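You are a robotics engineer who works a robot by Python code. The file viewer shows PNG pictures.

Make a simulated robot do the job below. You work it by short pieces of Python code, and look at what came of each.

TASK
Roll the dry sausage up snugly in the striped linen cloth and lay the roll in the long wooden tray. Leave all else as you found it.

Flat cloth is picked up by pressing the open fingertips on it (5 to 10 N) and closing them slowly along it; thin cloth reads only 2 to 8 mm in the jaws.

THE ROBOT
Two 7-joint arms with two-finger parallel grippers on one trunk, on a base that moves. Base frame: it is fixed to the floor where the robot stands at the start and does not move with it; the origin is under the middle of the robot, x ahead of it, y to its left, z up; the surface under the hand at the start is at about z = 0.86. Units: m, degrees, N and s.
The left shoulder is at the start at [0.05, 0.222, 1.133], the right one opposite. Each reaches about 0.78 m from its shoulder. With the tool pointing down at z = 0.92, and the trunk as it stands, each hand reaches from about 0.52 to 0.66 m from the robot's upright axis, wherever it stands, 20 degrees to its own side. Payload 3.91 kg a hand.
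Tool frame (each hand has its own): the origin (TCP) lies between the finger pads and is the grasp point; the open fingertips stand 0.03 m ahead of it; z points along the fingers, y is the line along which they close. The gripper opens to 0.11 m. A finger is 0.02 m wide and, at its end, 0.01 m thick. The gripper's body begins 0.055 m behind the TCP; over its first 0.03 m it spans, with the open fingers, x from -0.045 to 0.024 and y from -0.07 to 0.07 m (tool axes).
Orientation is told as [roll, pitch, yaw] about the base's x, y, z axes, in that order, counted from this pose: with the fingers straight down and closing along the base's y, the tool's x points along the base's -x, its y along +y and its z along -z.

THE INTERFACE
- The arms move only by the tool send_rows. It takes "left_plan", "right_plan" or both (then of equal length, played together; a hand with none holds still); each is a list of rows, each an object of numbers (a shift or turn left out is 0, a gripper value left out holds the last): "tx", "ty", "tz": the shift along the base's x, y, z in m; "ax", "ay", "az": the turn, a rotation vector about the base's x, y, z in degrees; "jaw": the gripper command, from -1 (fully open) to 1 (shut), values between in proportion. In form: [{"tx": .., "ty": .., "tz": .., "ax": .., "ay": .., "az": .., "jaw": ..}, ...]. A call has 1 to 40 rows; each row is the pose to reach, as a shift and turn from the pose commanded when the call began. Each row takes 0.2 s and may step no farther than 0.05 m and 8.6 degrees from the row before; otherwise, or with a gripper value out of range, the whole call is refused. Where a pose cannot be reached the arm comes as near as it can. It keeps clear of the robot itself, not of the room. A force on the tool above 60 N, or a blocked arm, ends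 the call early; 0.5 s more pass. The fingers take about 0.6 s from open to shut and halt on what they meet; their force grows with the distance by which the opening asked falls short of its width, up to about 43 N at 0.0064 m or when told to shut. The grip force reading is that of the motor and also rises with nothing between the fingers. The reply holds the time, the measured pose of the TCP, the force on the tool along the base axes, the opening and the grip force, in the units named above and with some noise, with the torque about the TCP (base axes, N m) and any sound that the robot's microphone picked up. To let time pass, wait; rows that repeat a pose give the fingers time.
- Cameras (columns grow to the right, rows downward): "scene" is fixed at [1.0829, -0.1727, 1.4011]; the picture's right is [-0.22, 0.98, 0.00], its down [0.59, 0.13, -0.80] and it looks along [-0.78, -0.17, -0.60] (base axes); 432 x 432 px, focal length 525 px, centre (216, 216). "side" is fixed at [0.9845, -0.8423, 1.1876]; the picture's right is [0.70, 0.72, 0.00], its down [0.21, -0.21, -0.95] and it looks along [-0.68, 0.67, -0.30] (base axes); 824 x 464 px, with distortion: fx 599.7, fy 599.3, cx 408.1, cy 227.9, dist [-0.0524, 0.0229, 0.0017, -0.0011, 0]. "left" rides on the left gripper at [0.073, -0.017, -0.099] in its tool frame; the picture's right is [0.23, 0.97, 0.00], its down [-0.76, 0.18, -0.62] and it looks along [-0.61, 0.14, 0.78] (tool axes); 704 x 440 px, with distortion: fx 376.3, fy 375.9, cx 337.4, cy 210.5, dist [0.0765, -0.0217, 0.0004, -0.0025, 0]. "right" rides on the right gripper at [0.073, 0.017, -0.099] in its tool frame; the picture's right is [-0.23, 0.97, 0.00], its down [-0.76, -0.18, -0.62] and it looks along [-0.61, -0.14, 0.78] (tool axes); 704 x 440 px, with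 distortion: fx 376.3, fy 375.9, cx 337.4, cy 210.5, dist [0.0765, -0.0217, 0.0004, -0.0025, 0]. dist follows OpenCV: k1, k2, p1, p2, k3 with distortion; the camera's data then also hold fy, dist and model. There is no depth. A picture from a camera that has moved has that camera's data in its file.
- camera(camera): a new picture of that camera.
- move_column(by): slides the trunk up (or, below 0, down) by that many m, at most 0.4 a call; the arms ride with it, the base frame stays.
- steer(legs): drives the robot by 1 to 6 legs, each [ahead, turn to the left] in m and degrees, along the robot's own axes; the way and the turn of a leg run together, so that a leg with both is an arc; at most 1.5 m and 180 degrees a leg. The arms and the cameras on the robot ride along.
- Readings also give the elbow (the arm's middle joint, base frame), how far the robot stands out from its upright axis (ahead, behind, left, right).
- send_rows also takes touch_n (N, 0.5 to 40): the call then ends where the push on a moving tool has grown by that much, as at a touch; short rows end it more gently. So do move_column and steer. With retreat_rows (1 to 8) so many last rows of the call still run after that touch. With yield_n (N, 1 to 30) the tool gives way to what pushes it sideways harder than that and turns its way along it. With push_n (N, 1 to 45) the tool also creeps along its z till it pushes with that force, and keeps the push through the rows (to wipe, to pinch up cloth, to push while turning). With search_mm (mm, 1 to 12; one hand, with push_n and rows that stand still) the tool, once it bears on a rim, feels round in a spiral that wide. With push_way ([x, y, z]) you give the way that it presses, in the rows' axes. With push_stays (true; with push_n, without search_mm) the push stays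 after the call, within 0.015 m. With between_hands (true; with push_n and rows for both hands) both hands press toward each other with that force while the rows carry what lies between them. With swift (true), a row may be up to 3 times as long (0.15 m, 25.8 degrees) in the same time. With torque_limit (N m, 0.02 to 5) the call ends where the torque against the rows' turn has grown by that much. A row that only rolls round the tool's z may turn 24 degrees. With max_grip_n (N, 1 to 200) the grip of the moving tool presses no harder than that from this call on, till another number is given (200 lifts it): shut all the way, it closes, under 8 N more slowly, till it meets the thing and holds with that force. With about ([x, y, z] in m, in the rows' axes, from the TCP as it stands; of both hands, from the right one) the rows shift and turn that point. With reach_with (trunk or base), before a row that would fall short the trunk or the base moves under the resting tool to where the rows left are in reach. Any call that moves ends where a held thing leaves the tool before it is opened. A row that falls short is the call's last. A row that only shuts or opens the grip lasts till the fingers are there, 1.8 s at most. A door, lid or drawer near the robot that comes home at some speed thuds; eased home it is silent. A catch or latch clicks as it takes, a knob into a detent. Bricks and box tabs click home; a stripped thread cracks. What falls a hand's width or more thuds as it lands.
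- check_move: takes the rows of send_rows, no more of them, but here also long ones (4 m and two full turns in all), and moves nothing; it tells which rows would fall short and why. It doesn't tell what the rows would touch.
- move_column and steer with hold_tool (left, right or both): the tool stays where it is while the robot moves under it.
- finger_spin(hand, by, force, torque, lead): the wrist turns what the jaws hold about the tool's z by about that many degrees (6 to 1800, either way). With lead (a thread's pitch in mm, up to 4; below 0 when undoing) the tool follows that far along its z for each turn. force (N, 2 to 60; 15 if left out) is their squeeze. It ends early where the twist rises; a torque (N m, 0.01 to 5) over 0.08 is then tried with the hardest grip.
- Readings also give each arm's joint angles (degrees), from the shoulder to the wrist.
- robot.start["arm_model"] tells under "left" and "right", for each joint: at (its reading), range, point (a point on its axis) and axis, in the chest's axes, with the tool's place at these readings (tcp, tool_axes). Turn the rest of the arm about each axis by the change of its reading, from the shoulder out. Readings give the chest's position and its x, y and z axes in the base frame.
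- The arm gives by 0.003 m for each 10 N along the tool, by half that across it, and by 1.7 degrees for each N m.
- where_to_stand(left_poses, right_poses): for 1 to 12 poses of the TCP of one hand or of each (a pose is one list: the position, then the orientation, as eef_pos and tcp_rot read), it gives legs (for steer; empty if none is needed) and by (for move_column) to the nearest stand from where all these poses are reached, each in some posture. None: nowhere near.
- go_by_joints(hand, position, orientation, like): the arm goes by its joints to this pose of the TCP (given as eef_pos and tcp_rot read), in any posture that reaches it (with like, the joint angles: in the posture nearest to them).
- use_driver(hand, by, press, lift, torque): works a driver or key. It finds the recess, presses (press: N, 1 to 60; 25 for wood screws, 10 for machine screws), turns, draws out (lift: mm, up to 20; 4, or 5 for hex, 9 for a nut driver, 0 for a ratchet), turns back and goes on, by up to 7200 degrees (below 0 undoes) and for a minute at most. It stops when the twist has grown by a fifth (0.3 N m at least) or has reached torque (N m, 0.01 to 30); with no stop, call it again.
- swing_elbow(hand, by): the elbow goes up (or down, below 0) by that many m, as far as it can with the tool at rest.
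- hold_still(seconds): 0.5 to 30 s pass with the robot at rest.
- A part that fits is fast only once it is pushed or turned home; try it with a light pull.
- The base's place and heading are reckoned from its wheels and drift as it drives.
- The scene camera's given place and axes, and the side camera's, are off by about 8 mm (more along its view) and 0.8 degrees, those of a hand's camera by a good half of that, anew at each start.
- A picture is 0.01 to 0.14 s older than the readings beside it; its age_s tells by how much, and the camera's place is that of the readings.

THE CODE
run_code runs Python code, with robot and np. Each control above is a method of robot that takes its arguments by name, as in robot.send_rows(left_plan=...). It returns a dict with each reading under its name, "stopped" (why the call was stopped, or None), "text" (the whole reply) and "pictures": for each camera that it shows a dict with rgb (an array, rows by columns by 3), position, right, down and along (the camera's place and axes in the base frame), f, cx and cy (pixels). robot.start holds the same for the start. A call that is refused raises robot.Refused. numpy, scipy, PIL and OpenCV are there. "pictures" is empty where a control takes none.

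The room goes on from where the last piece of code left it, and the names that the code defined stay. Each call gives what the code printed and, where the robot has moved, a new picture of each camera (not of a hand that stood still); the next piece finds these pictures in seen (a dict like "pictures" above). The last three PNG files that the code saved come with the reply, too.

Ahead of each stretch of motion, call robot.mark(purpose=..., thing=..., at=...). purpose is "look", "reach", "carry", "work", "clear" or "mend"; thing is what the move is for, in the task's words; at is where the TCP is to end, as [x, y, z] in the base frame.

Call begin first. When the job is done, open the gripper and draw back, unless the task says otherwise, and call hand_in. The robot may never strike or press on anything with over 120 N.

Request:
begin()

```text
The code runs in /workdir/runs/start0.
clock: 0.0
left_eef_pos: [0.3967, -0.074, 1.0465]
left_tcp_rot: [0.0, 0.0, 0.0]
left_force: [0.0, 0.7, 0.3]
left_wrist_torque: [-0.04, 0.0, 0.0]
left_finger_gap: 0.1099
left_finger_force: 0.0
left_joint angles: [100.1, 0.3, -82.2, 82.1, -81.0, 99.1, -96.9]
left_elbow: [0.3419, 0.2038, 1.1878]
right_eef_pos: [0.2778, -0.4324, 1.0369]
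right_tcp_rot: [0.0, 0.0, 0.0]
right_force: [0.9, -0.5, 0.5]
right_wrist_torque: [0.01, 0.03, 0.01]
right_finger_gap: 0.1102
right_finger_force: 0.0
right_joint angles: [33.8, 116.2, -29.4, 121.0, 112.1, -85.0, 16.1]
right_elbow: [-0.0038, -0.4947, 1.2428]
trunk travel left (down, up): [-0.375, 0.107]
robot x, y, heading: [0.0027, 0.0039, 0.2]
stands out: [0.441, 0.293, 0.293, 0.561]
chest position: [0.0003, 0.0004, 1.133]
chest axes: [[1.0, 0.0, 0.0], [0.0, 1.0, 0.0], [0.0, 0.0, 1.0]]
at 0 s; pictures: scene, right, left, side
```

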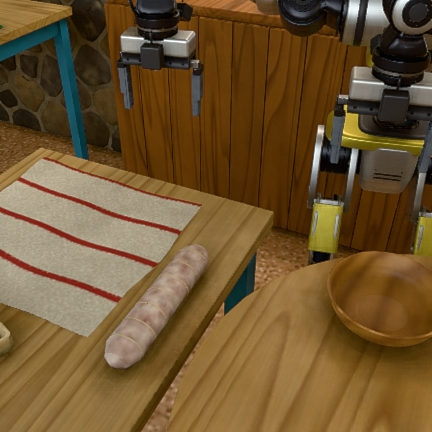

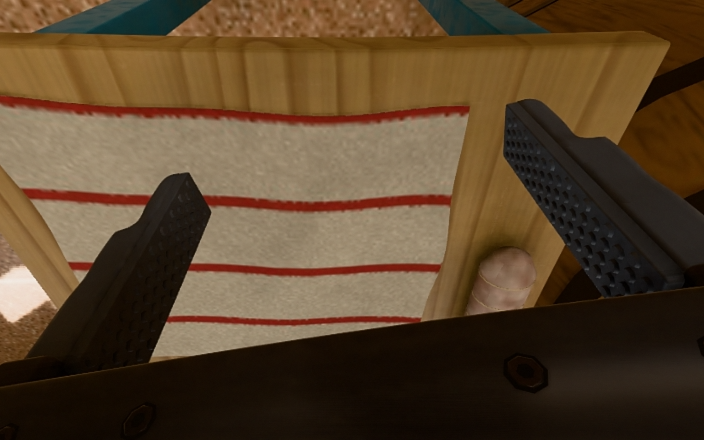

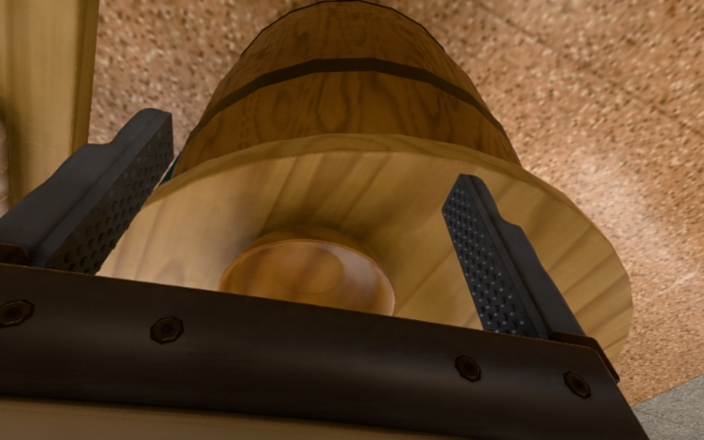

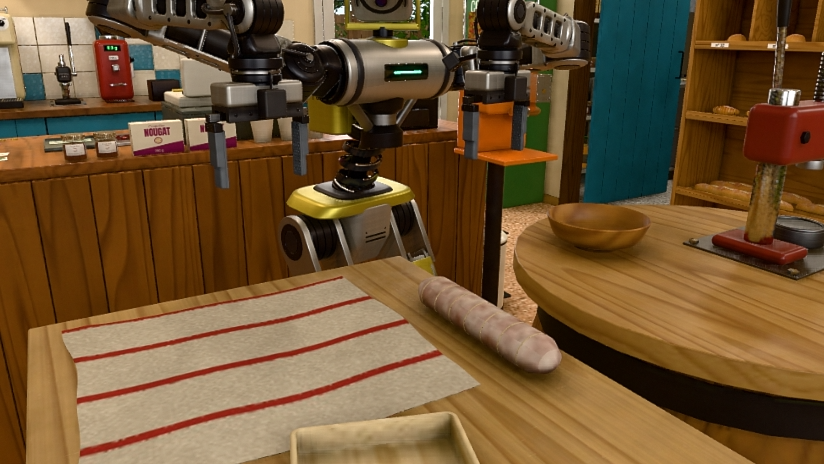

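```python
import numpy as np, cv2, json
from PIL import Image
print(robot.start.keys())
for k,v in robot.start['pictures'].items():
    print(k,{a:(b if a!='rgb' else b.shape) for a,b in v.items()})
print(robot.start['arm_model'])
print(robot.start['text'])
P=robot.start['pictures']
def up(im,name,s=2,box=None):
    if box: im=im[box[1]:box[3],box[0]:box[2]]
    Image.fromarray(cv2.resize(im,None,fx=s,fy=s,interpolation=cv2.INTER_CUBIC)).save(name)
up(P['scene']['rgb'],'scene2.png',2.5)
up(P['side']['rgb'],'side2.png',2)
```

```text
dict_keys(['stopped', 'text', 'clock', 'left_eef_pos', 'left_tcp_rot', 'left_force', 'left_wrist_torque', 'left_finger_gap', 'left_finger_force', 'left_joint angles', 'left_elbow', 'right_eef_pos', 'right_tcp_rot', 'right_force', 'right_wrist_torque', 'right_finger_gap', 'right_finger_force', 'right_joint angles', 'right_elbow', 'trunk travel left (down, up)', 'robot x, y, heading', 'stands out', 'chest position', 'chest axes', 'pictures', 'arm_model'])
scene {'position': array([ 1.0829, -0.1727,  1.4011]), 'right': array([-0.2157,  0.9765,  0.    ]), 'down': array([ 0.5866,  0.1296, -0.7995]), 'along': array([-0.7806, -0.1724, -0.6007]), 'f': 525.1, 'cx': 216.0, 'cy': 216.0, 'age_s': 0.105, 'rgb': (432, 432, 3)}
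right {'position': array([ 0.2051, -0.4157,  1.1351]), 'right': array([ 2.267e-01,  9.740e-01, -6.000e-04]), 'down': array([ 0.762 , -0.1769,  0.623 ]), 'along': array([ 0.6066, -0.1417, -0.7822]), 'f': 376.3, 'cx': 337.4, 'cy': 210.5, 'fy': 375.9, 'dist': array([ 0.0765, -0.0217,  0.0004, -0.0025,  0.    ]), 'model': 'radial', 'age_s': 0.025, 'rgb': (440, 704, 3)}
left {'position': array([ 0.3228, -0.0922,  1.1437]), 'right': array([-2.281e-01,  9.736e-01, -2.000e-04]), 'down': array([0.7614, 0.1785, 0.6232]), 'along': array([ 0.6068,  0.142 , -0.7821]), 'f': 376.3, 'cx': 337.4, 'cy': 210.5, 'fy': 375.9, 'dist': array([ 0.0765, -0.0217,  0.0004, -0.0025,  0.    ]), 'model': 'radial', 'age_s': 0.033, 'rgb': (440, 704, 3)}
side {'position': array([ 0.9845, -0.8423,  1.1876]), 'right': array([0.6976, 0.7165, 0.    ]), 'down': array([ 0.2148, -0.2092, -0.954 ]), 'along': array([-0.6835,  0.6655, -0.2999]), 'f': 599.7, 'cx': 408.1, 'cy': 227.9, 'fy': 599.3, 'dist': array([-0.0524,  0.0229,  0.0017, -0.0011,  0.    ]), 'model': 'radial', 'age_s': 0.053, 'rgb': (464, 824, 3)}
{'left': {'at': [100.07, 0.32, -82.21, 82.05, -80.99, 99.09, -96.86], 'range': [[-66.0, 170.0], [-23.0, 147.0], [-147.0, 147.0], [2.0, 144.0], [-164.0, 164.0], [-115.0, 115.0], [-172.0, 172.0]], 'point': [[0.05, 0.1578, 0.0], [0.05, 0.2222, 0.0], [0.1379, 0.2227, 0.0156], [0.3426, 0.2041, 0.0547], [0.3731, 0.1166, 0.0723], [0.3962, -0.0754, 0.1031], [0.3962, -0.0754, 0.0481]], 'axis': [[0.0, -1.0, 0.0], [-0.1748, 0.0, 0.9846], [-0.9846, -0.0056, -0.1748], [0.174, -0.1355, -0.9754], [-0.1181, 0.9805, -0.1572], [0.9928, 0.1196, -0.0001], [0.0002, -0.0007, 1.0]], 'slides': [False, False, False, False, False, False, False], 'tcp': [0.3962, -0.0753, -0.0869], 'tool_axes': [[-1.0, -0.0002, 0.0002], [-0.0002, 1.0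, 0.0007], [-0.0002, 0.0007, -1.0]]}, 'right': {'at': [33.77, 116.16, -29.38, 120.95, 112.13, -85.01, 16.08], 'range': [[-66.0, 170.0], [-23.0, 147.0], [-147.0, 147.0], [2.0, 144.0], [-164.0, 164.0], [-115.0, 115.0], [-172.0, 172.0]], 'point': [[0.05, -0.1578, 0.0], [0.05, -0.2222, 0.0], [0.0281, -0.3024, 0.0327], [-0.0036, -0.4937, 0.1114], [0.0904, -0.4859, 0.1109], [0.2779, -0.4318, 0.0939], [0.2779, -0.4318, 0.0389]], 'axis': [[0.0, -1.0, 0.0], [-0.8312, 0.0, -0.5559], [-0.2451, -0.8975, 0.3665], [-0.0269, 0.3842, 0.9228], [0.9572, 0.276, -0.087], [0.2771, -0.9608, -0.0001], [-0.0001, 0.0001, -1.0]], 'slides': [False, False, False, False, False, False, False], 'tcp': [0.2778, -0.4318, -0.0961], 'tool_axes': [[-1.0, -0.0001, 0.0001], [-0.0001, 1.0, 0.0001], [-0.0001, 0.0001, -1.0]]}}
clock: 0.0
left_eef_pos: [0.3967, -0.074, 1.0465]
left_tcp_rot: [0.0, 0.0, 0.0]
left_force: [0.0, 0.7, 0.3]
left_wrist_torque: [-0.04, 0.0, 0.0]
left_finger_gap: 0.1099
left_finger_force: 0.0
left_joint angles: [100.1, 0.3, -82.2, 82.1, -81.0, 99.1, -96.9]
left_elbow: [0.3419, 0.2038, 1.1878]
right_eef_pos: [0.2778, -0.4324, 1.0369]
right_tcp_rot: [0.0, 0.0, 0.0]
right_force: [0.9, -0.5, 0.5]
right_wrist_torque: [0.01, 0.03, 0.01]
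right_finger_gap: 0.1102
right_finger_force: 0.0
right_joint angles: [33.8, 116.2, -29.4, 121.0, 112.1, -85.0, 16.1]
right_elbow: [-0.0038, -0.4947, 1.2428]
trunk travel left (down, up): [-0.375, 0.107]
robot x, y, heading: [0.0027, 0.0039, 0.2]
stands out: [0.441, 0.293, 0.293, 0.561]
chest position: [0.0003, 0.0004, 1.133]
chest axes: [[1.0, 0.0, 0.0], [0.0, 1.0, 0.0], [0.0, 0.0, 1.0]]
at 0 s; pictures: scene2.png, side2.png
```

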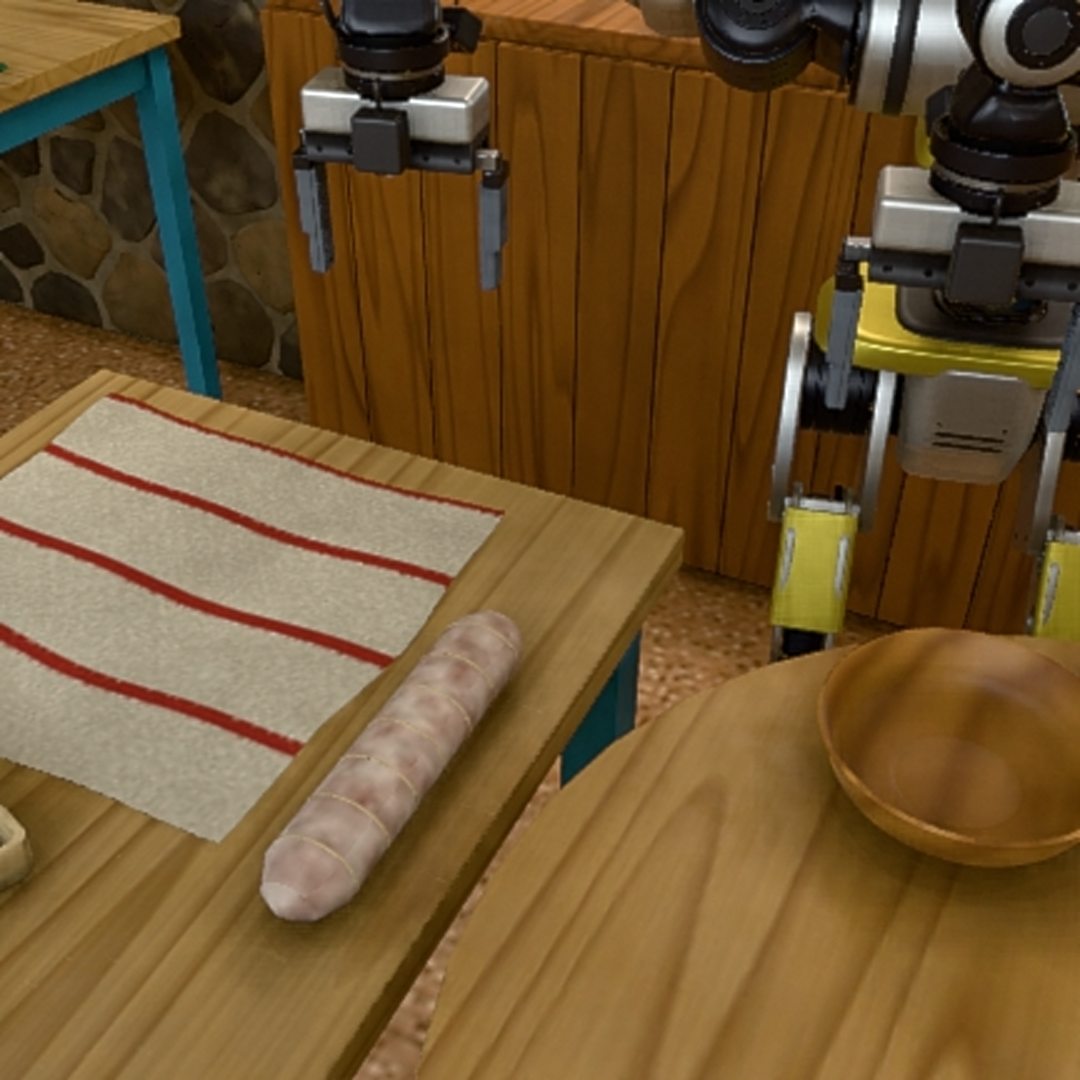

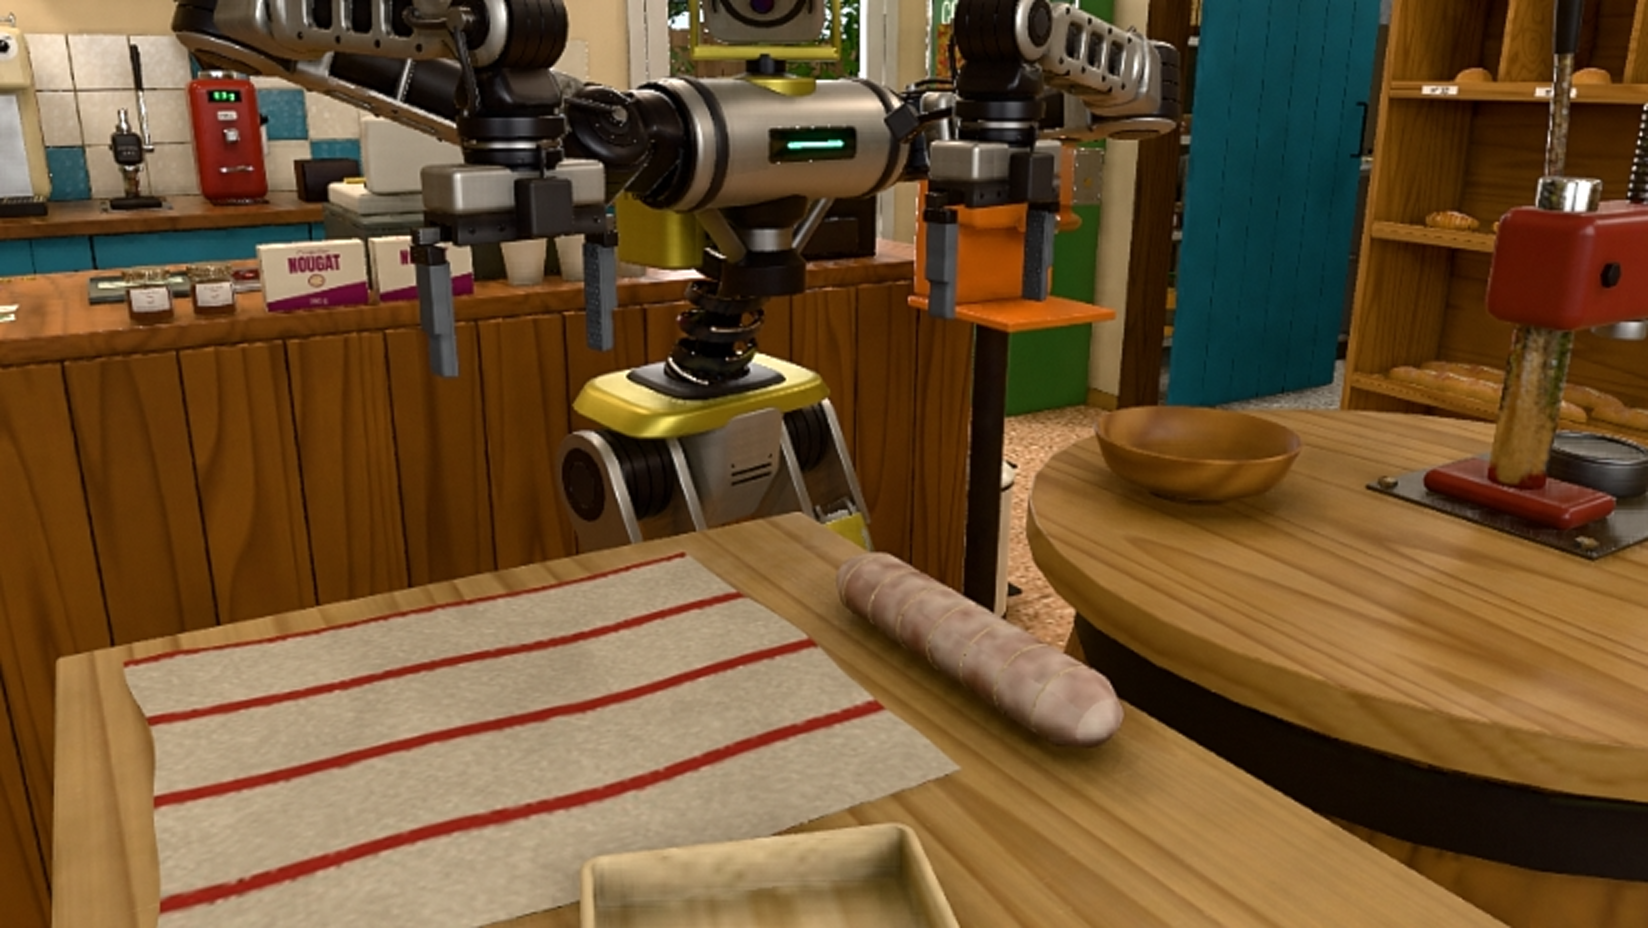

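```python
from scipy.spatial.transform import Rotation as Rot
np.set_printoptions(precision=4,suppress=True)
def Kof(c): return np.array([[c['f'],0,c['cx']],[0,c.get('fy',c['f']),c['cy']],[0,0,1.]])
def ray(c,u,v):
    d=np.array(c.get('dist',np.zeros(5)),float)
    p=cv2.undistortPoints(np.array([[[u,v]]],float),Kof(c),d)[0,0]
    r=p[0]*np.array(c['right'])+p[1]*np.array(c['down'])+np.array(c['along'])
    return r/np.linalg.norm(r)
def hit(c,u,v,z):
    r=ray(c,u,v); o=np.array(c['position']); return o+r*(z-o[2])/r[2]
def proj(c,X):
    X=np.atleast_2d(np.array(X,float))-np.array(c['position'])
    Xc=np.stack([X@c['right'],X@c['down'],X@c['along']],1)
    return cv2.projectPoints(Xc,np.zeros(3),np.zeros(3),Kof(c),np.array(c.get('dist',np.zeros(5)),float))[0][:,0]
def tri(obs):
    A=np.zeros((3,3));b=np.zeros(3)
    for c,u,v in obs:
        r=ray(c,u,v);M=np.eye(3)-np.outer(r,r);A+=M;b+=M@np.array(c['position'])
    X=np.linalg.solve(A,b)
    return X,[np.round(np.linalg.norm(np.cross(X-c['position'],ray(c,u,v))),4) for c,u,v in obs]
sc,sd,rc=P['scene'],P['side'],P['right']
print('cloth near-left',tri([(sc,503/2.5,513/2.5),(sd,684/2,553/2),(rc,469,107)]))
print('cloth near-right',tri([(sc,111/2.5,395/2.5),(sd,124/2,663/2)]))
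print('cloth far-left',tri([(sc,218/2.5,842/2.5),(sd,959/2,769/2)]))
print('table corner nl',tri([(sc,682/2.5,529/2.5),(sd,800/2,512/2),(rc,668,42)]))
print('table corner nr',tri([(sc,104/2.5,370/2.5),(sd,58/2,658/2)]))
print('stripe2 l',tri([(sc,450/2.5,581/2.5),(sd,742/2,595/2),(rc,451,200)]))
print('stripe3 l',tri([(sc,391/2.5,662/2.5),(sd,815/2,643/2),(rc,440,268)]))
print('stripe4 l',tri([(sc,299/2.5,750/2.5),(sd,882/2,705/2),(rc,421,320)]))
print('saus far tip',tri([(sc,280/2.5,900/2.5),(sd,1105/2,718/2)]))
print('finger r left tip',tri([(sc,491/2.5,289/2.5),(sd,600/2,349/2)]))
print('finger r right tip',tri([(sc,322/2.5,271/2.5),(sd,445/2,376/2)]))
print('finger l right tip',tri([(sc,838/2.5,405/2.5),(sd,943/2,318/2)]))
# top view mosaics
def top(c,z,x0=0.15,x1=1.05,y0=-0.95,y1=-0.05,res=0.001):
    xs=np.arange(x1,x0,-res); ys=np.arange(y1,y0,-res)
    Xg,Yg=np.meshgrid(xs,ys,indexing='ij')
    pts=np.stack([Xg.ravel(),Yg.ravel(),np.full(Xg.size,z)],1)
    d=pts-np.array(c['position'])
    a=d@c['along']; xn=(d@c['right'])/a; yn=(d@c['down'])/a
    k=np.array(c.get('dist',np.zeros(5))); r2=xn**2+yn**2
    f=1+k[0]*r2+k[1]*r2**2
    xd=xn*f+2*k[2]*xn*yn+k[3]*(r2+2*xn**2); yd=yn*f+k[2]*(r2+2*yn**2)+2*k[3]*xn*yn
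    u=c['f']*xd+c['cx']; v=c.get('fy',c['f'])*yd+c['cy']
    bad=(a<0.01)|(r2>2.0); u[bad]=-10
    im=cv2.remap(c['rgb'],u.reshape(Xg.shape).astype(np.float32),v.reshape(Xg.shape).astype(np.float32),cv2.INTER_LINEAR)
    im=im.copy()
    for x in np.arange(np.ceil(x0*10)/10,x1,0.1):
        r=int(round((x1-x)/res)); cv2.line(im,(0,r),(im.shape[1],r),(0,255,255),1); cv2.putText(im,'%.1f'%x,(2,r-2),0,0.45,(0,255,255),1)
    for y in np.arange(np.ceil(y0*10)/10,y1,0.1):
        q=int(round((y1-y)/res)); cv2.line(im,(q,0),(q,im.shape[0]),(0,255,255),1); cv2.putText(im,'%.1f'%y,(q+2,12),0,0.45,(0,255,255),1)
    return im
for n in ['scene','side','right']:
    Image.fromarray(top(P[n],0.86)).save('t_%s.png'%n)
```

```text
cloth near-left (array([ 0.3463, -0.353 ,  0.8603]), [np.float64(0.0098), np.float64(0.003), np.float64(0.0083)])
cloth near-right (array([ 0.2746, -0.7002,  0.8701]), [np.float64(0.003), np.float64(0.003)])
cloth far-left (array([ 0.6714, -0.4361,  0.8642]), [np.float64(0.0048), np.float64(0.0048)])
table corner nl (array([ 0.3324, -0.2267,  0.8576]), [np.float64(0.0106), np.float64(0.0015), np.float64(0.0096)])
table corner nr (array([ 0.2373, -0.7258,  0.8687]), [np.float64(0.0028), np.float64(0.0028)])
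stripe2 l (array([ 0.4314, -0.3697,  0.8608]), [np.float64(0.0081), np.float64(0.0028), np.float64(0.0078)])
stripe3 l (array([ 0.5175, -0.3846,  0.862 ]), [np.float64(0.0065), np.float64(0.0034), np.float64(0.0069)])
stripe4 l (array([ 0.6003, -0.4127,  0.8638]), [np.float64(0.0064), np.float64(0.0047), np.float64(0.0069)])
saus far tip (array([ 0.7164, -0.3807,  0.8885]), [np.float64(0.0047), np.float64(0.0047)])
finger r left tip (array([ 0.2971, -0.3806,  1.0066]), [np.float64(0.003), np.float64(0.003)])
finger r right tip (array([ 0.3004, -0.4996,  1.0087]), [np.float64(0.0025), np.float64(0.0025)])
finger l right tip (array([ 0.4098, -0.1462,  1.0124]), [np.float64(0.0031), np.float64(0.0031)])
at 0 s; pictures: t_scene.png, t_side.png, t_right.png
```

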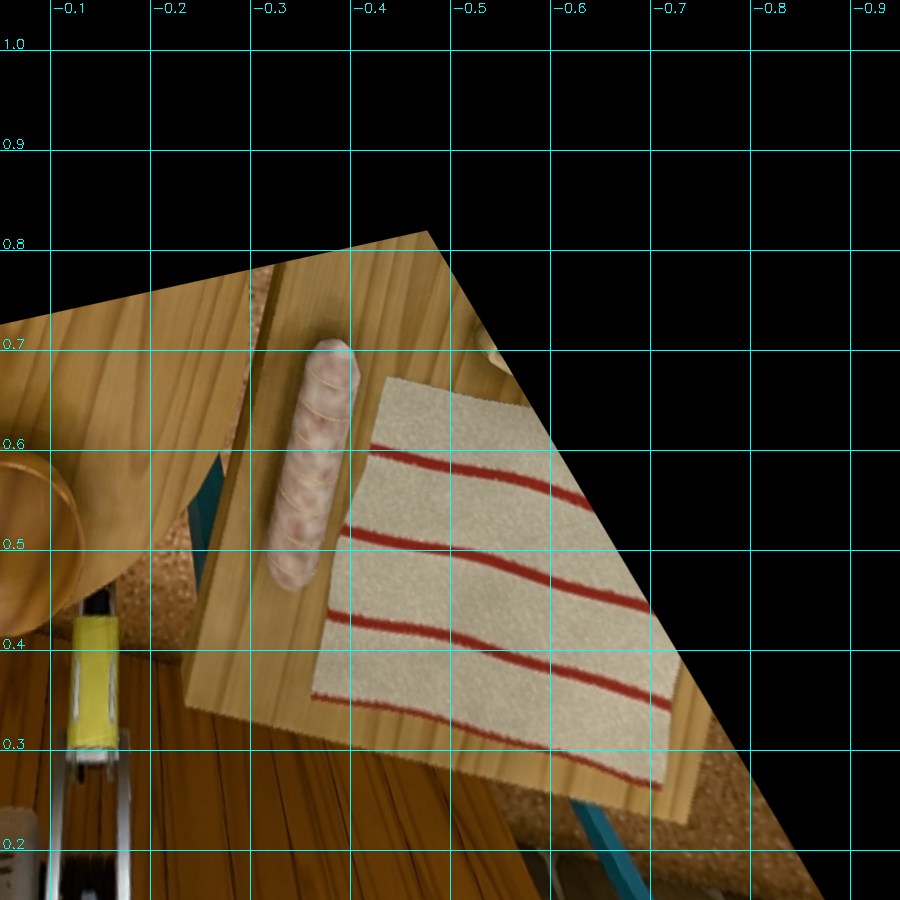

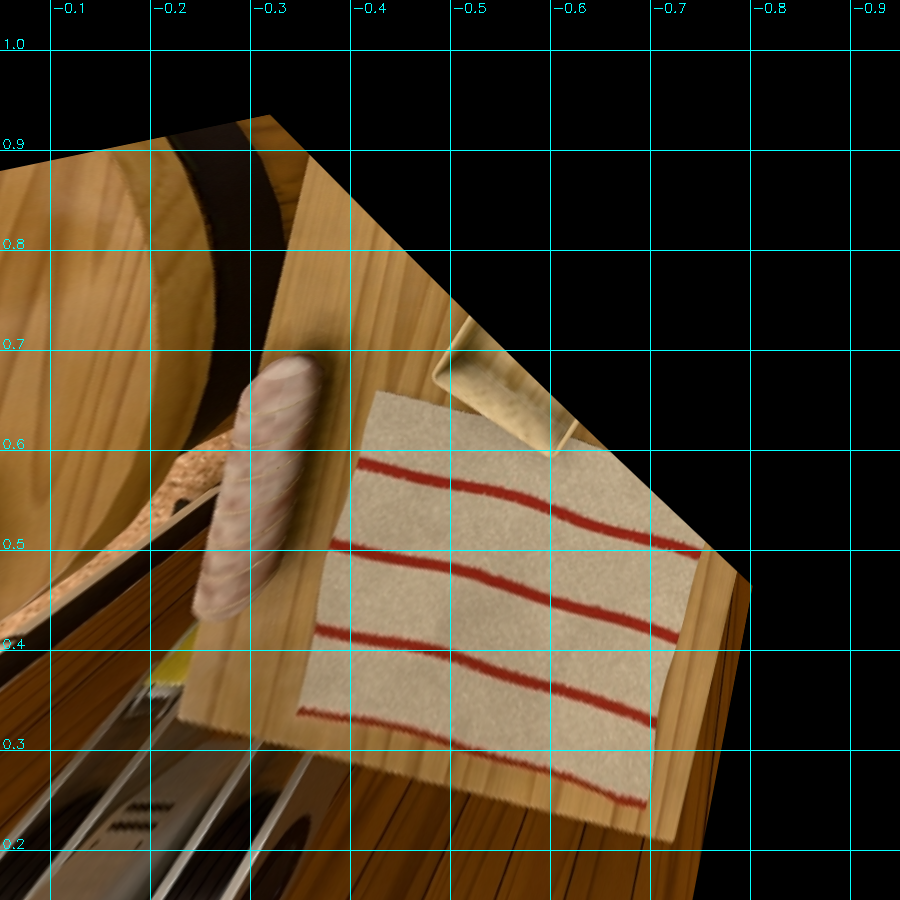

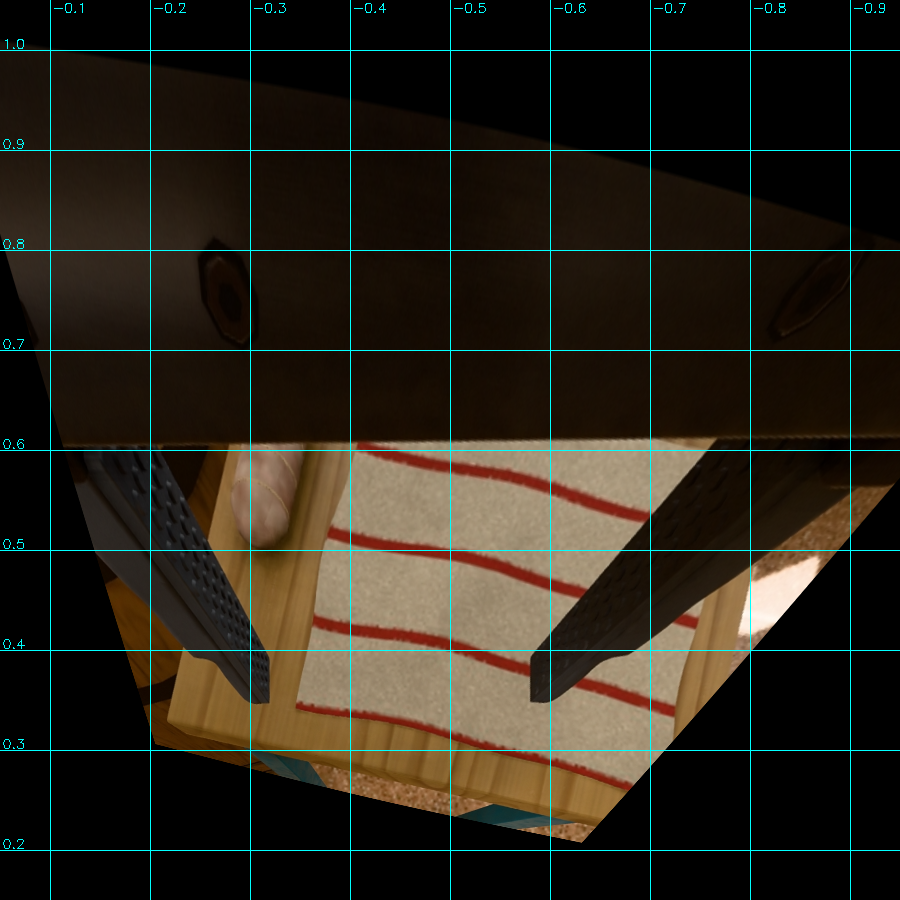

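```python
import time
up(sc['rgb'],'a.png',8,(0,290,130,390))
up(sd['rgb'],'b.png',4,(270,260,580,464))
up(sc['rgb'],'c.png',6,(90,230,230,380))
AM=robot.start['arm_model']
def fk(hand,q,full=False):
    m=AM[hand]; R=np.eye(3); t=np.zeros(3); pts=[]; axs=[]
    for i in range(7):
        p=np.array(m['point'][i]); a=np.array(m['axis'][i]); a=a/np.linalg.norm(a)
        pts.append(R@p+t); axs.append(R@a)
        Ri=Rot.from_rotvec(a*np.radians(q[i]-m['at'][i])).as_matrix()
        t=R@(p-Ri@p)+t; R=R@Ri
    tcp=R@np.array(m['tcp'])+t; Rt=R@np.array(m['tool_axes']).T
    if full: return tcp,Rt,np.array(pts),np.array(axs)
    return tcp,Rt
for h in ['left','right']:
    p=np.array(AM[h]['point']); print(h,np.linalg.norm(p[3]-p[1]),np.linalg.norm(p[5]-p[3]),np.linalg.norm(np.array(AM[h]['tcp'])-p[5]))
    for e in [2,20,60,144]:
        q=list(AM[h]['at']); q[3]=e; _,_,pp,_=fk(h,q,True); print(e,np.linalg.norm(pp[5]-pp[1]))
print([a for a in dir(robot) if not a.startswith('_')])
```

```text
left 0.29821881228386654 0.2886793549944297 0.19000002631578766
2 0.5861428866936959
20 0.5835841142995027
60 0.5271010673824919
144 0.21915556901553152
right 0.29832058259530136 0.28875614279180273 0.19000002631578766
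2 0.5863209365610739
20 0.5837622101585963
60 0.5272638005135902
144 0.21922792186401982
['Refused', 'start']
at 0 s; pictures: a.png, b.png, c.png
```

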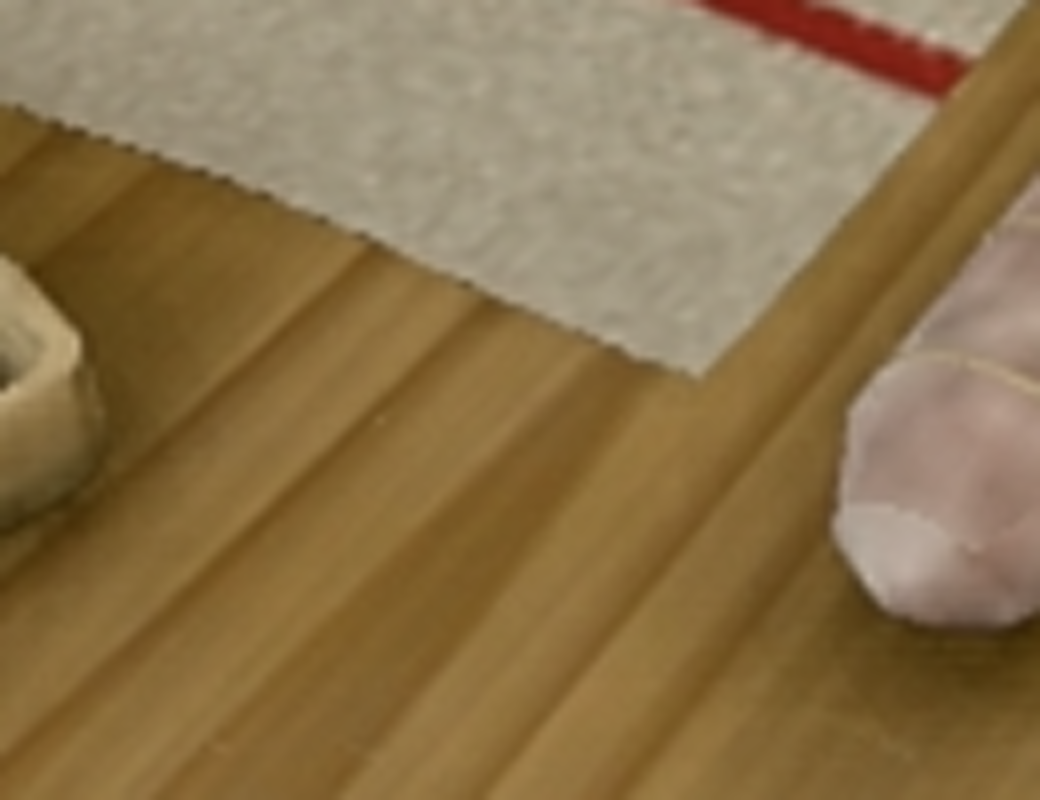

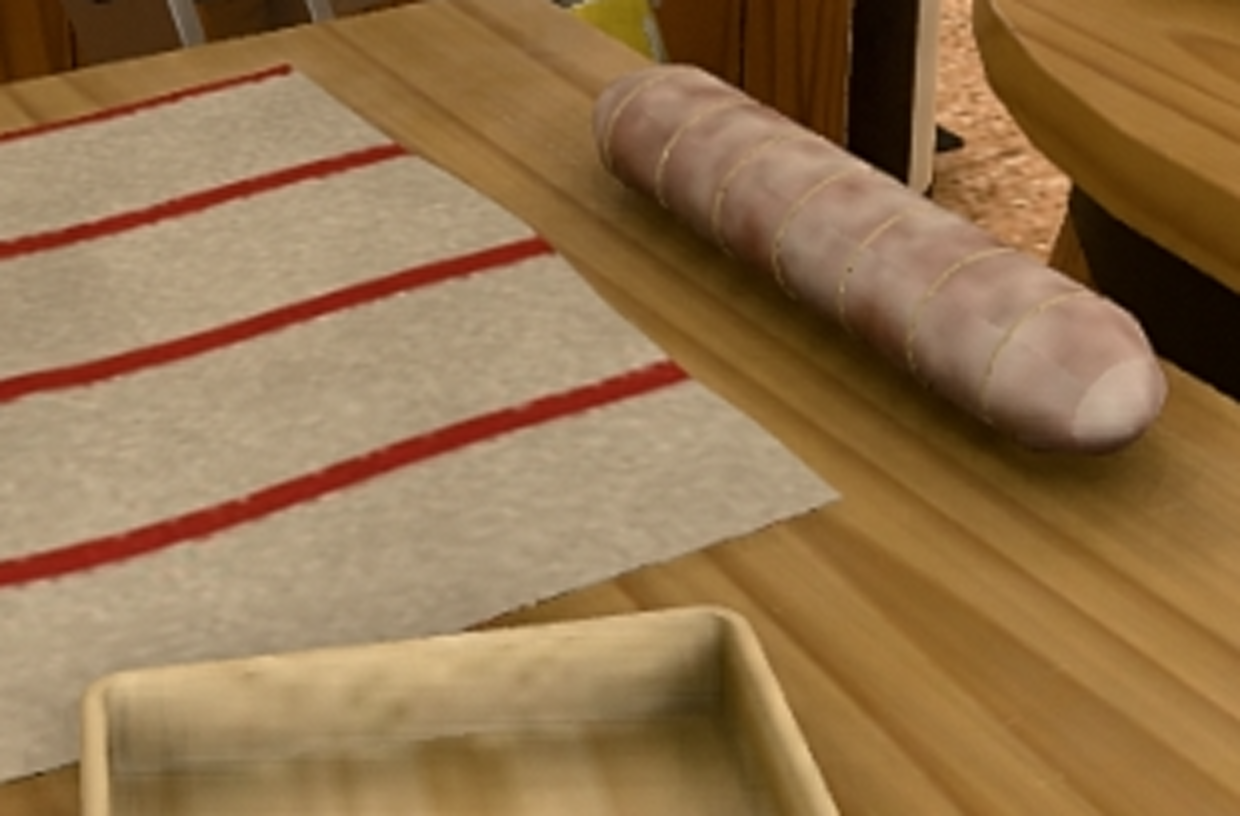

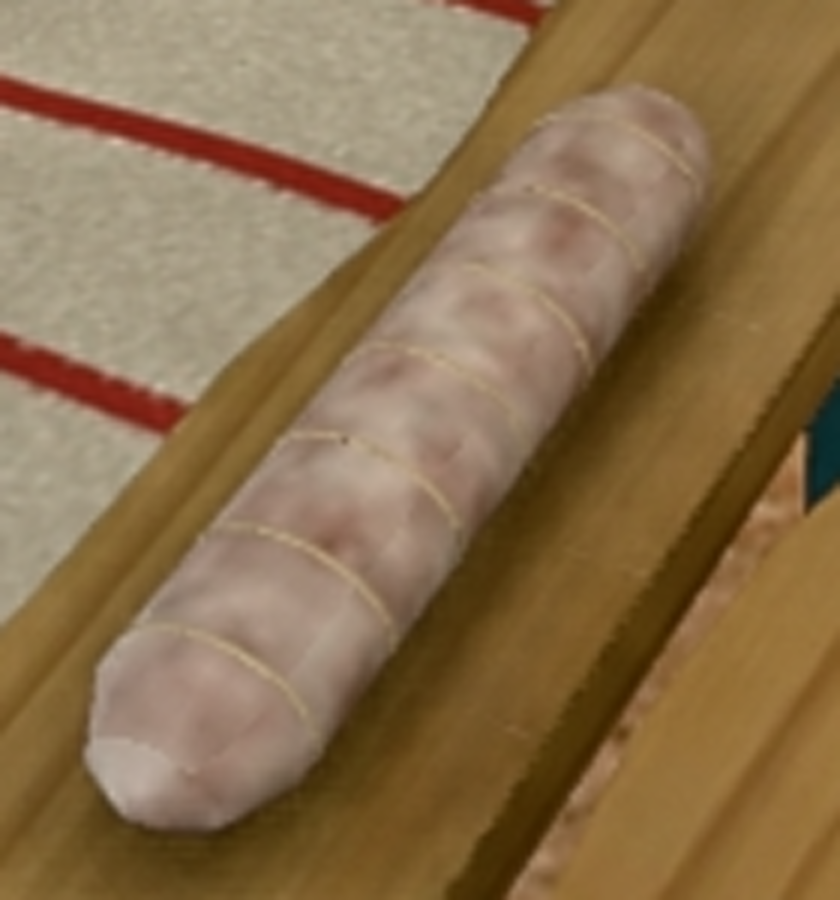

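```python
R0=np.diag([-1.,1,-1])
def RofRPY(rpy): return Rot.from_euler('xyz',rpy,degrees=True).as_matrix()@R0
def crop(c,box,s,pts=None,grid=10):
    im=c['rgb'][box[1]:box[3],box[0]:box[2]]
    im=cv2.resize(im,None,fx=s,fy=s,interpolation=cv2.INTER_CUBIC).copy()
    if pts is not None:
        for u,v in proj(c,pts):
            if abs(u)<5000 and abs(v)<5000: cv2.circle(im,(int((u+.5-box[0])*s),int((v+.5-box[1])*s)),2,(0,255,0),-1)
    return im
def tips(pos,R,gap):
    return np.array([np.array(pos)+R@np.array([x,sg*y,0.03]) for sg in(-1,1) for y in (gap/2,gap/2+0.01) for x in(-0.01,0.01)])
S=robot.start
tr=tips(S['right_eef_pos'],R0,0.11); tl=tips(S['left_eef_pos'],R0,0.11)
a=np.vstack([np.hstack([crop(sc,(110,80,150,125),8,tr),crop(sc,(175,80,215,125),8,tr),crop(sc,(315,130,355,175),8,tl),crop(sc,(392,140,432,185),8,tl)]),
 np.hstack([crop(sd,(200,155,240,200),8,tr),crop(sd,(280,145,320,190),8,tr),crop(sd,(450,125,490,170),8,tl),crop(sd,(498,120,538,165),8,tl)])])
Image.fromarray(a).save('a.png')
Image.fromarray(crop(rc,(0,0,704,440),2,tr)).save('b.png')
```

```text
at 0 s; pictures: a.png, b.png
```

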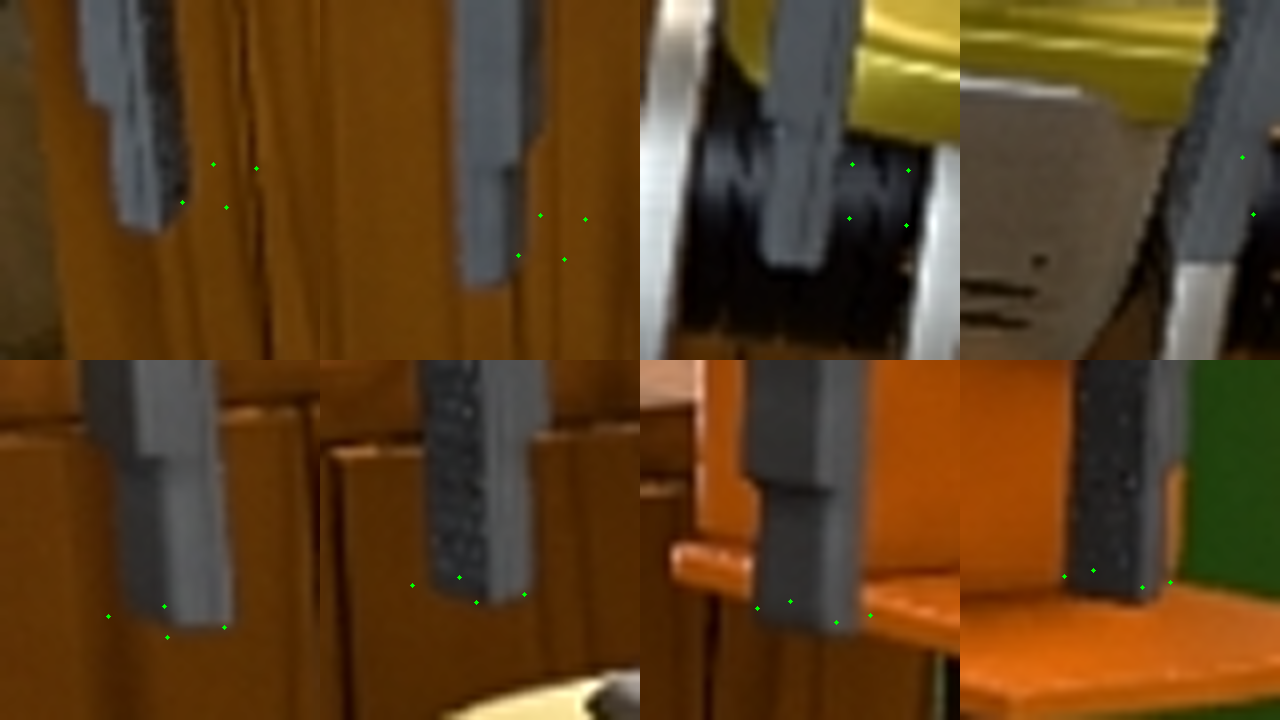

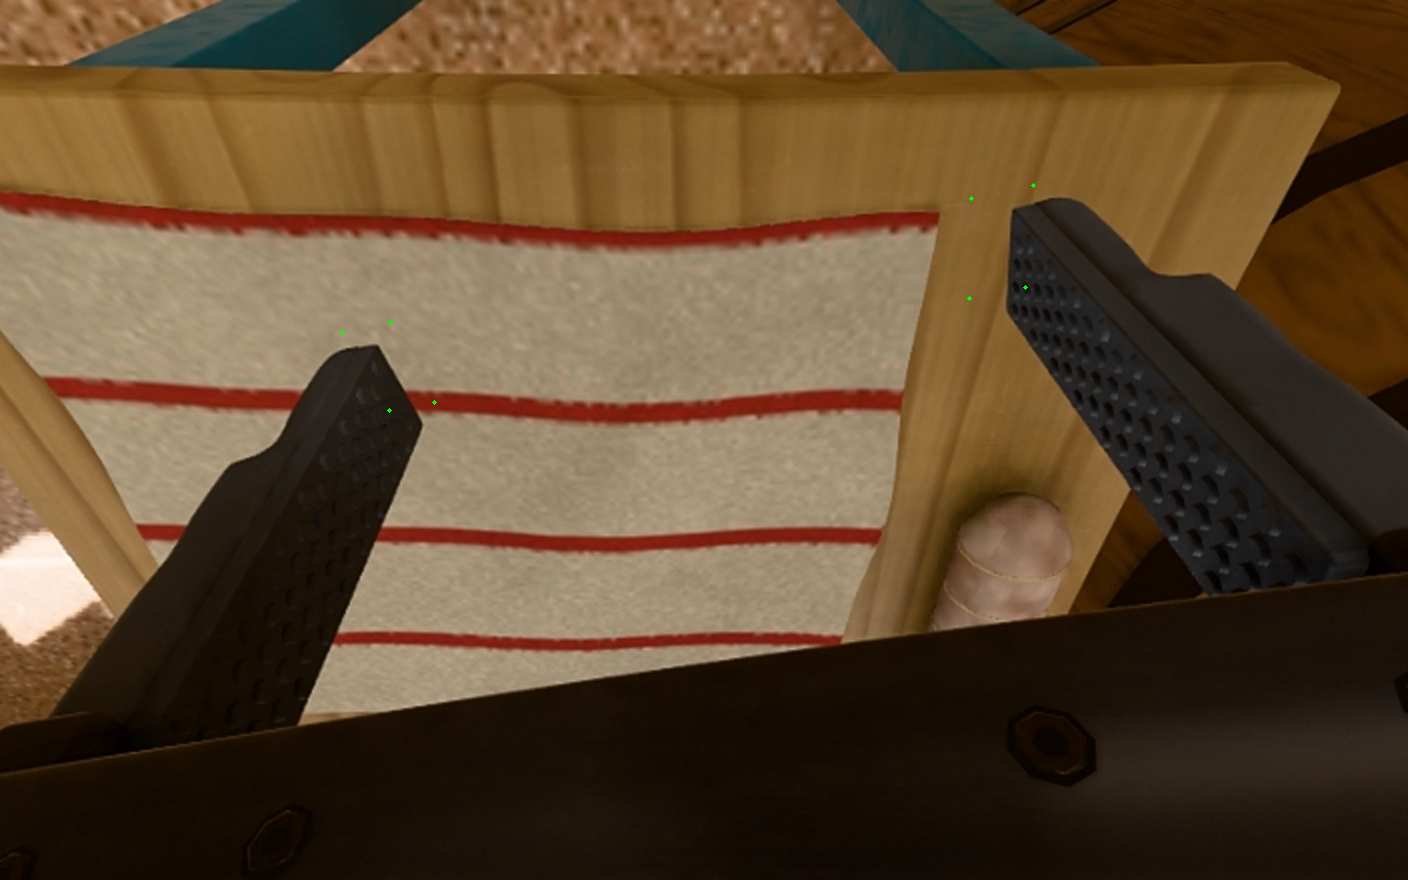

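```python
from scipy.optimize import least_squares
def adj(c,d):
    # d: 6 params in camera axes (translation m, rotvec rad)
    M=np.stack([c['right'],c['down'],c['along']],1)
    U,_,Vt=np.linalg.svd(M); M=U@Vt
    M2=M@Rot.from_rotvec(d[3:]).as_matrix()
    o=dict(c); o['position']=np.array(c['position'])+M@d[:3]; o['right'],o['down'],o['along']=M2.T
    return o
pr=np.array(S['right_eef_pos']); pl=np.array(S['left_eef_pos']); lc=P['left']
known=[('scene',pr+[.01,-.06,-.03],(127.2,108.5)),('scene',pr+[.01,.06,-.03],(194.9,115.4)),('scene',pl+[.01,-.06,-.03],(333.7,163.0)),('scene',pl+[.01,.06,-.03],(421.5,172.1)),
('side',pr+[.01,-.065,-.03],(221.0,188.3)),('side',pr+[.01,.055,-.03],(300.5,175.0)),('side',pl+[.01,-.065,-.03],(472.3,158.9)),('side',pl+[.01,.055,-.03],(520.4,149.8)),
('right',pr+[-.01,-.055,-.03],(188,172)),('right',pr+[.01,-.055,-.03],(211,212)),('right',pr+[-.01,.055,-.03],(506,104)),('right',pr+[.01,.055,-.03],(503,155.5)),
('left',pl+[-.01,-.055,-.03],(172,113)),('left',pl+[.01,-.055,-.03],(174,157)),('left',pl+[-.01,.055,-.03],(460,174)),('left',pl+[.01,.055,-.03],(442,210))]
def q(u,v,s): return (u/s-.5,v/s-.5)
tab={'c_nl':{'scene':q(503,513,2.5),'side':(270+291/4-.5,260+66/4-.5),'right':q(939,212,2)},
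'c_nr':{'scene':q(111,395,2.5),'side':q(124,663,2)},
'c_fl':{'scene':(702/8-.5,290+380/8-.5),'side':(270+842/4-.5,260+497/4-.5)},
't_nl':{'scene':q(682,529,2.5),'side':q(800,512,2),'right':q(1339,87,2)},
't_nr':{'scene':q(104,370,2.5),'side':q(58,658,2)},
's2l':{'scene':q(450,581,2.5),'side':(270+405/4-.5,260+149/4-.5),'right':q(901,400,2)},
's3l':{'scene':q(391,662,2.5),'side':(270+547/4-.5,260+243/4-.5),'right':q(881,535,2)},
's4l':{'scene':q(299,750,2.5),'side':(270+682/4-.5,260+369/4-.5),'right':q(843,640,2)},
's2r':{'scene':q(50,449,2.5),'side':q(148,721,2),'right':q(53,388,2)},
's3r':{'side':q(154,801,2),'right':q(141,531,2)}}
names=['scene','side','right','left']; keys=list(tab)
def res(x):
    C={n:adj(P[n],x[6*i:6*i+6]) for i,n in enumerate(names)}; z=x[24]; r=[]
    for i,n in enumerate(names):
        s=1 if i<2 else .6
        r+=list(x[6*i:6*i+3]/(np.array([.006,.006,.012])*s))+list(x[6*i+3:6*i+6]/(np.radians(.7)*s))
    for n,X,uv in known: r+=list((proj(C[n],X)[0]-uv)/(0.7 if n in('scene','side') else 2.5))
    for j,k in enumerate(keys):
        X=[x[25+2*j],x[26+2*j],z+(0 if k[0]=='t' else .001)]
        for n,uv in tab[k].items(): r+=list((proj(C[n],X)[0]-uv)/(1.5 if k[0]=='t' else .7))
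    return np.array(r)
x0=np.r_[np.zeros(24),.86,np.concatenate([hit(sd,*tab[k]['side'],.86)[:2] for k in keys])]
o=least_squares(res,x0,x_scale=0.01); x=o.x
print('cost',o.cost,'z',x[24]); CAL={n:x[6*i:6*i+6] for i,n in enumerate(names)}
for n in names: print(n,CAL[n][:3],np.degrees(CAL[n][3:]))
TP={k:x[25+2*j:27+2*j] for j,k in enumerate(keys)}; print(TP); print(np.round(o.fun[24:],1))
ZT=x[24]
def cal(n,c): return adj(c,CAL[n])
SC,SD,RC=cal('scene',sc),cal('side',sd),cal('right',rc)
print('tray corner',tri([(SC,72/8-.5,290+352/8-.5),(SD,270+732/4-.5,260+611/4-.5)]))
print('tip',tri([(SC,90+132/6-.5,230+778/6-.5),(SD,270+1118/4-.5,260+402/4-.5)]))
# sausage silhouettes: fit capsule
sil={'scene':[(90+u/6-.5,230+v/6-.5) for u,v in [(136,625),(204,535),(283,436),(356,347),(425,262),(483,192),(322,750),(398,645),(462,532),(530,447),(595,372),(648,277),(700,205),(712,165),(690,112),(635,85),(575,98)]],
'side':[(270+u/4-.5,260+v/4-.5) for u,v in [(750,98),(805,130),(862,163),(925,203),(1010,248),(1090,293),(660,205),(725,252),(790,298),(850,333),(920,385),(990,425),(595,115),(612,82),(670,65),(605,165)]],
'right':[q(u,v,2) for u,v in [(935,625),(946,580),(958,535),(985,503),(1025,493),(1060,512),(1073,545),(1062,585),(1045,615)]]}
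C0={'scene':SC,'side':SD,'right':RC}
def segdist(o,r,a,b):
    ts=np.linspace(0,1,201)[:,None]; X=a+(b-a)*ts
    return np.linalg.norm(np.cross(X-o,r),axis=1).min()
def rs(p):
    a=np.array([p[0],p[1],p[5]]); d=np.array([np.cos(p[2]),np.sin(p[2]),0])
    return [segdist(C0[n]['position'],ray(C0[n],u,v),a,a+d*0.2)-p[4] for n in sil for u,v in sil[n]]
o=least_squares(rs,[.51,-.32,-.2,0,.026,.886],x_scale=.01); print(o.x,np.degrees(o.x[2]),np.round(o.fun*1000,1))
Image.fromarray(top(SD,ZT)).save('a.png'); Image.fromarray(top(SD,0.889)).save('b.png')
```

```text
cost 20.225762827094474 z 0.8589525151163319
scene [ 0.0092 -0.0061 -0.0036] [ 0.0035  0.3112 -0.2042]
side [ 0.0032  0.0037 -0.0066] [ 0.2617 -0.1666 -0.3024]
right [-0.0027 -0.0047  0.0109] [-0.0375  0.3209  0.4997]
left [ 0.0068 -0.0022 -0.0017] [ 0.0522  0.2567 -0.0426]
{'c_nl': array([ 0.3403, -0.3492]), 'c_nr': array([ 0.2505, -0.6996]), 'c_fl': array([ 0.6647, -0.4267]), 't_nl': array([ 0.3296, -0.2242]), 't_nr': array([ 0.2126, -0.7263]), 's2l': array([ 0.4243, -0.3662]), 's3l': array([ 0.509 , -0.3805]), 's4l': array([ 0.5922, -0.4084]), 's2r': array([ 0.3344, -0.7093]), 's3r': array([ 0.4173, -0.7308])}
[ 0.5  0.3 -0.8  0.4  1.  -1.  -0.5  0.2  1.   0.2 -1.  -0.2  1.9 -0.6
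 -0.8 -0.3 -0.  -0.5  0.6  0.3 -0.8 -0.7 -0.7 -0.   0.2 -0.7  0.2  1.
  0.5 -0.6 -0.4  0.3  0.8  0.4 -1.1  0.7  0.2  0.3  0.3 -0.  -0.   0.3
 -0.2 -0.9  0.5  0.1 -0.5  0.  -0.3 -0.1  0.3  0.2 -0.1 -0.   0.  -0.1
 -0.1  0.6 -0.9 -0.1  0.5  0.3 -0.1  0.2 -0.3 -0.1  0.2  0.1  0.7  0.4
  0.   0.3 -0.5 -0.3 -1.1 -0.5  0.8  0.2 -0.2 -0.2 -0.3 -0.4  0.2  0.2]
tray corner (array([ 0.7032, -0.5126,  0.8868]), [np.float64(0.0005), np.float64(0.0005)])
tip (array([ 0.7082, -0.3725,  0.8828]), [np.float64(0.0005), np.float64(0.0005)])
[  0.504   -0.3226  -0.2278 -18.5309   0.0226   0.8795] -13.05009902895185 [-0.   0.9  1.1  1.1  1.1  1.   1.9  1.9 -1.3 -0.2  1.8 -1.3 -0.7  0.9
  1.  -0.  -0.6 -0.7 -0.8 -0.9 -1.9 -1.  -0.8 -1.1 -0.2  0.4 -0.9  0.3
 -1.2  0.5  0.1 -2.3  0.2 -1.5  0.2  1.4 -1.7 -0.3  0.3  0.6  1.9  0.9]
at 0 s; pictures: a.png, b.png
```

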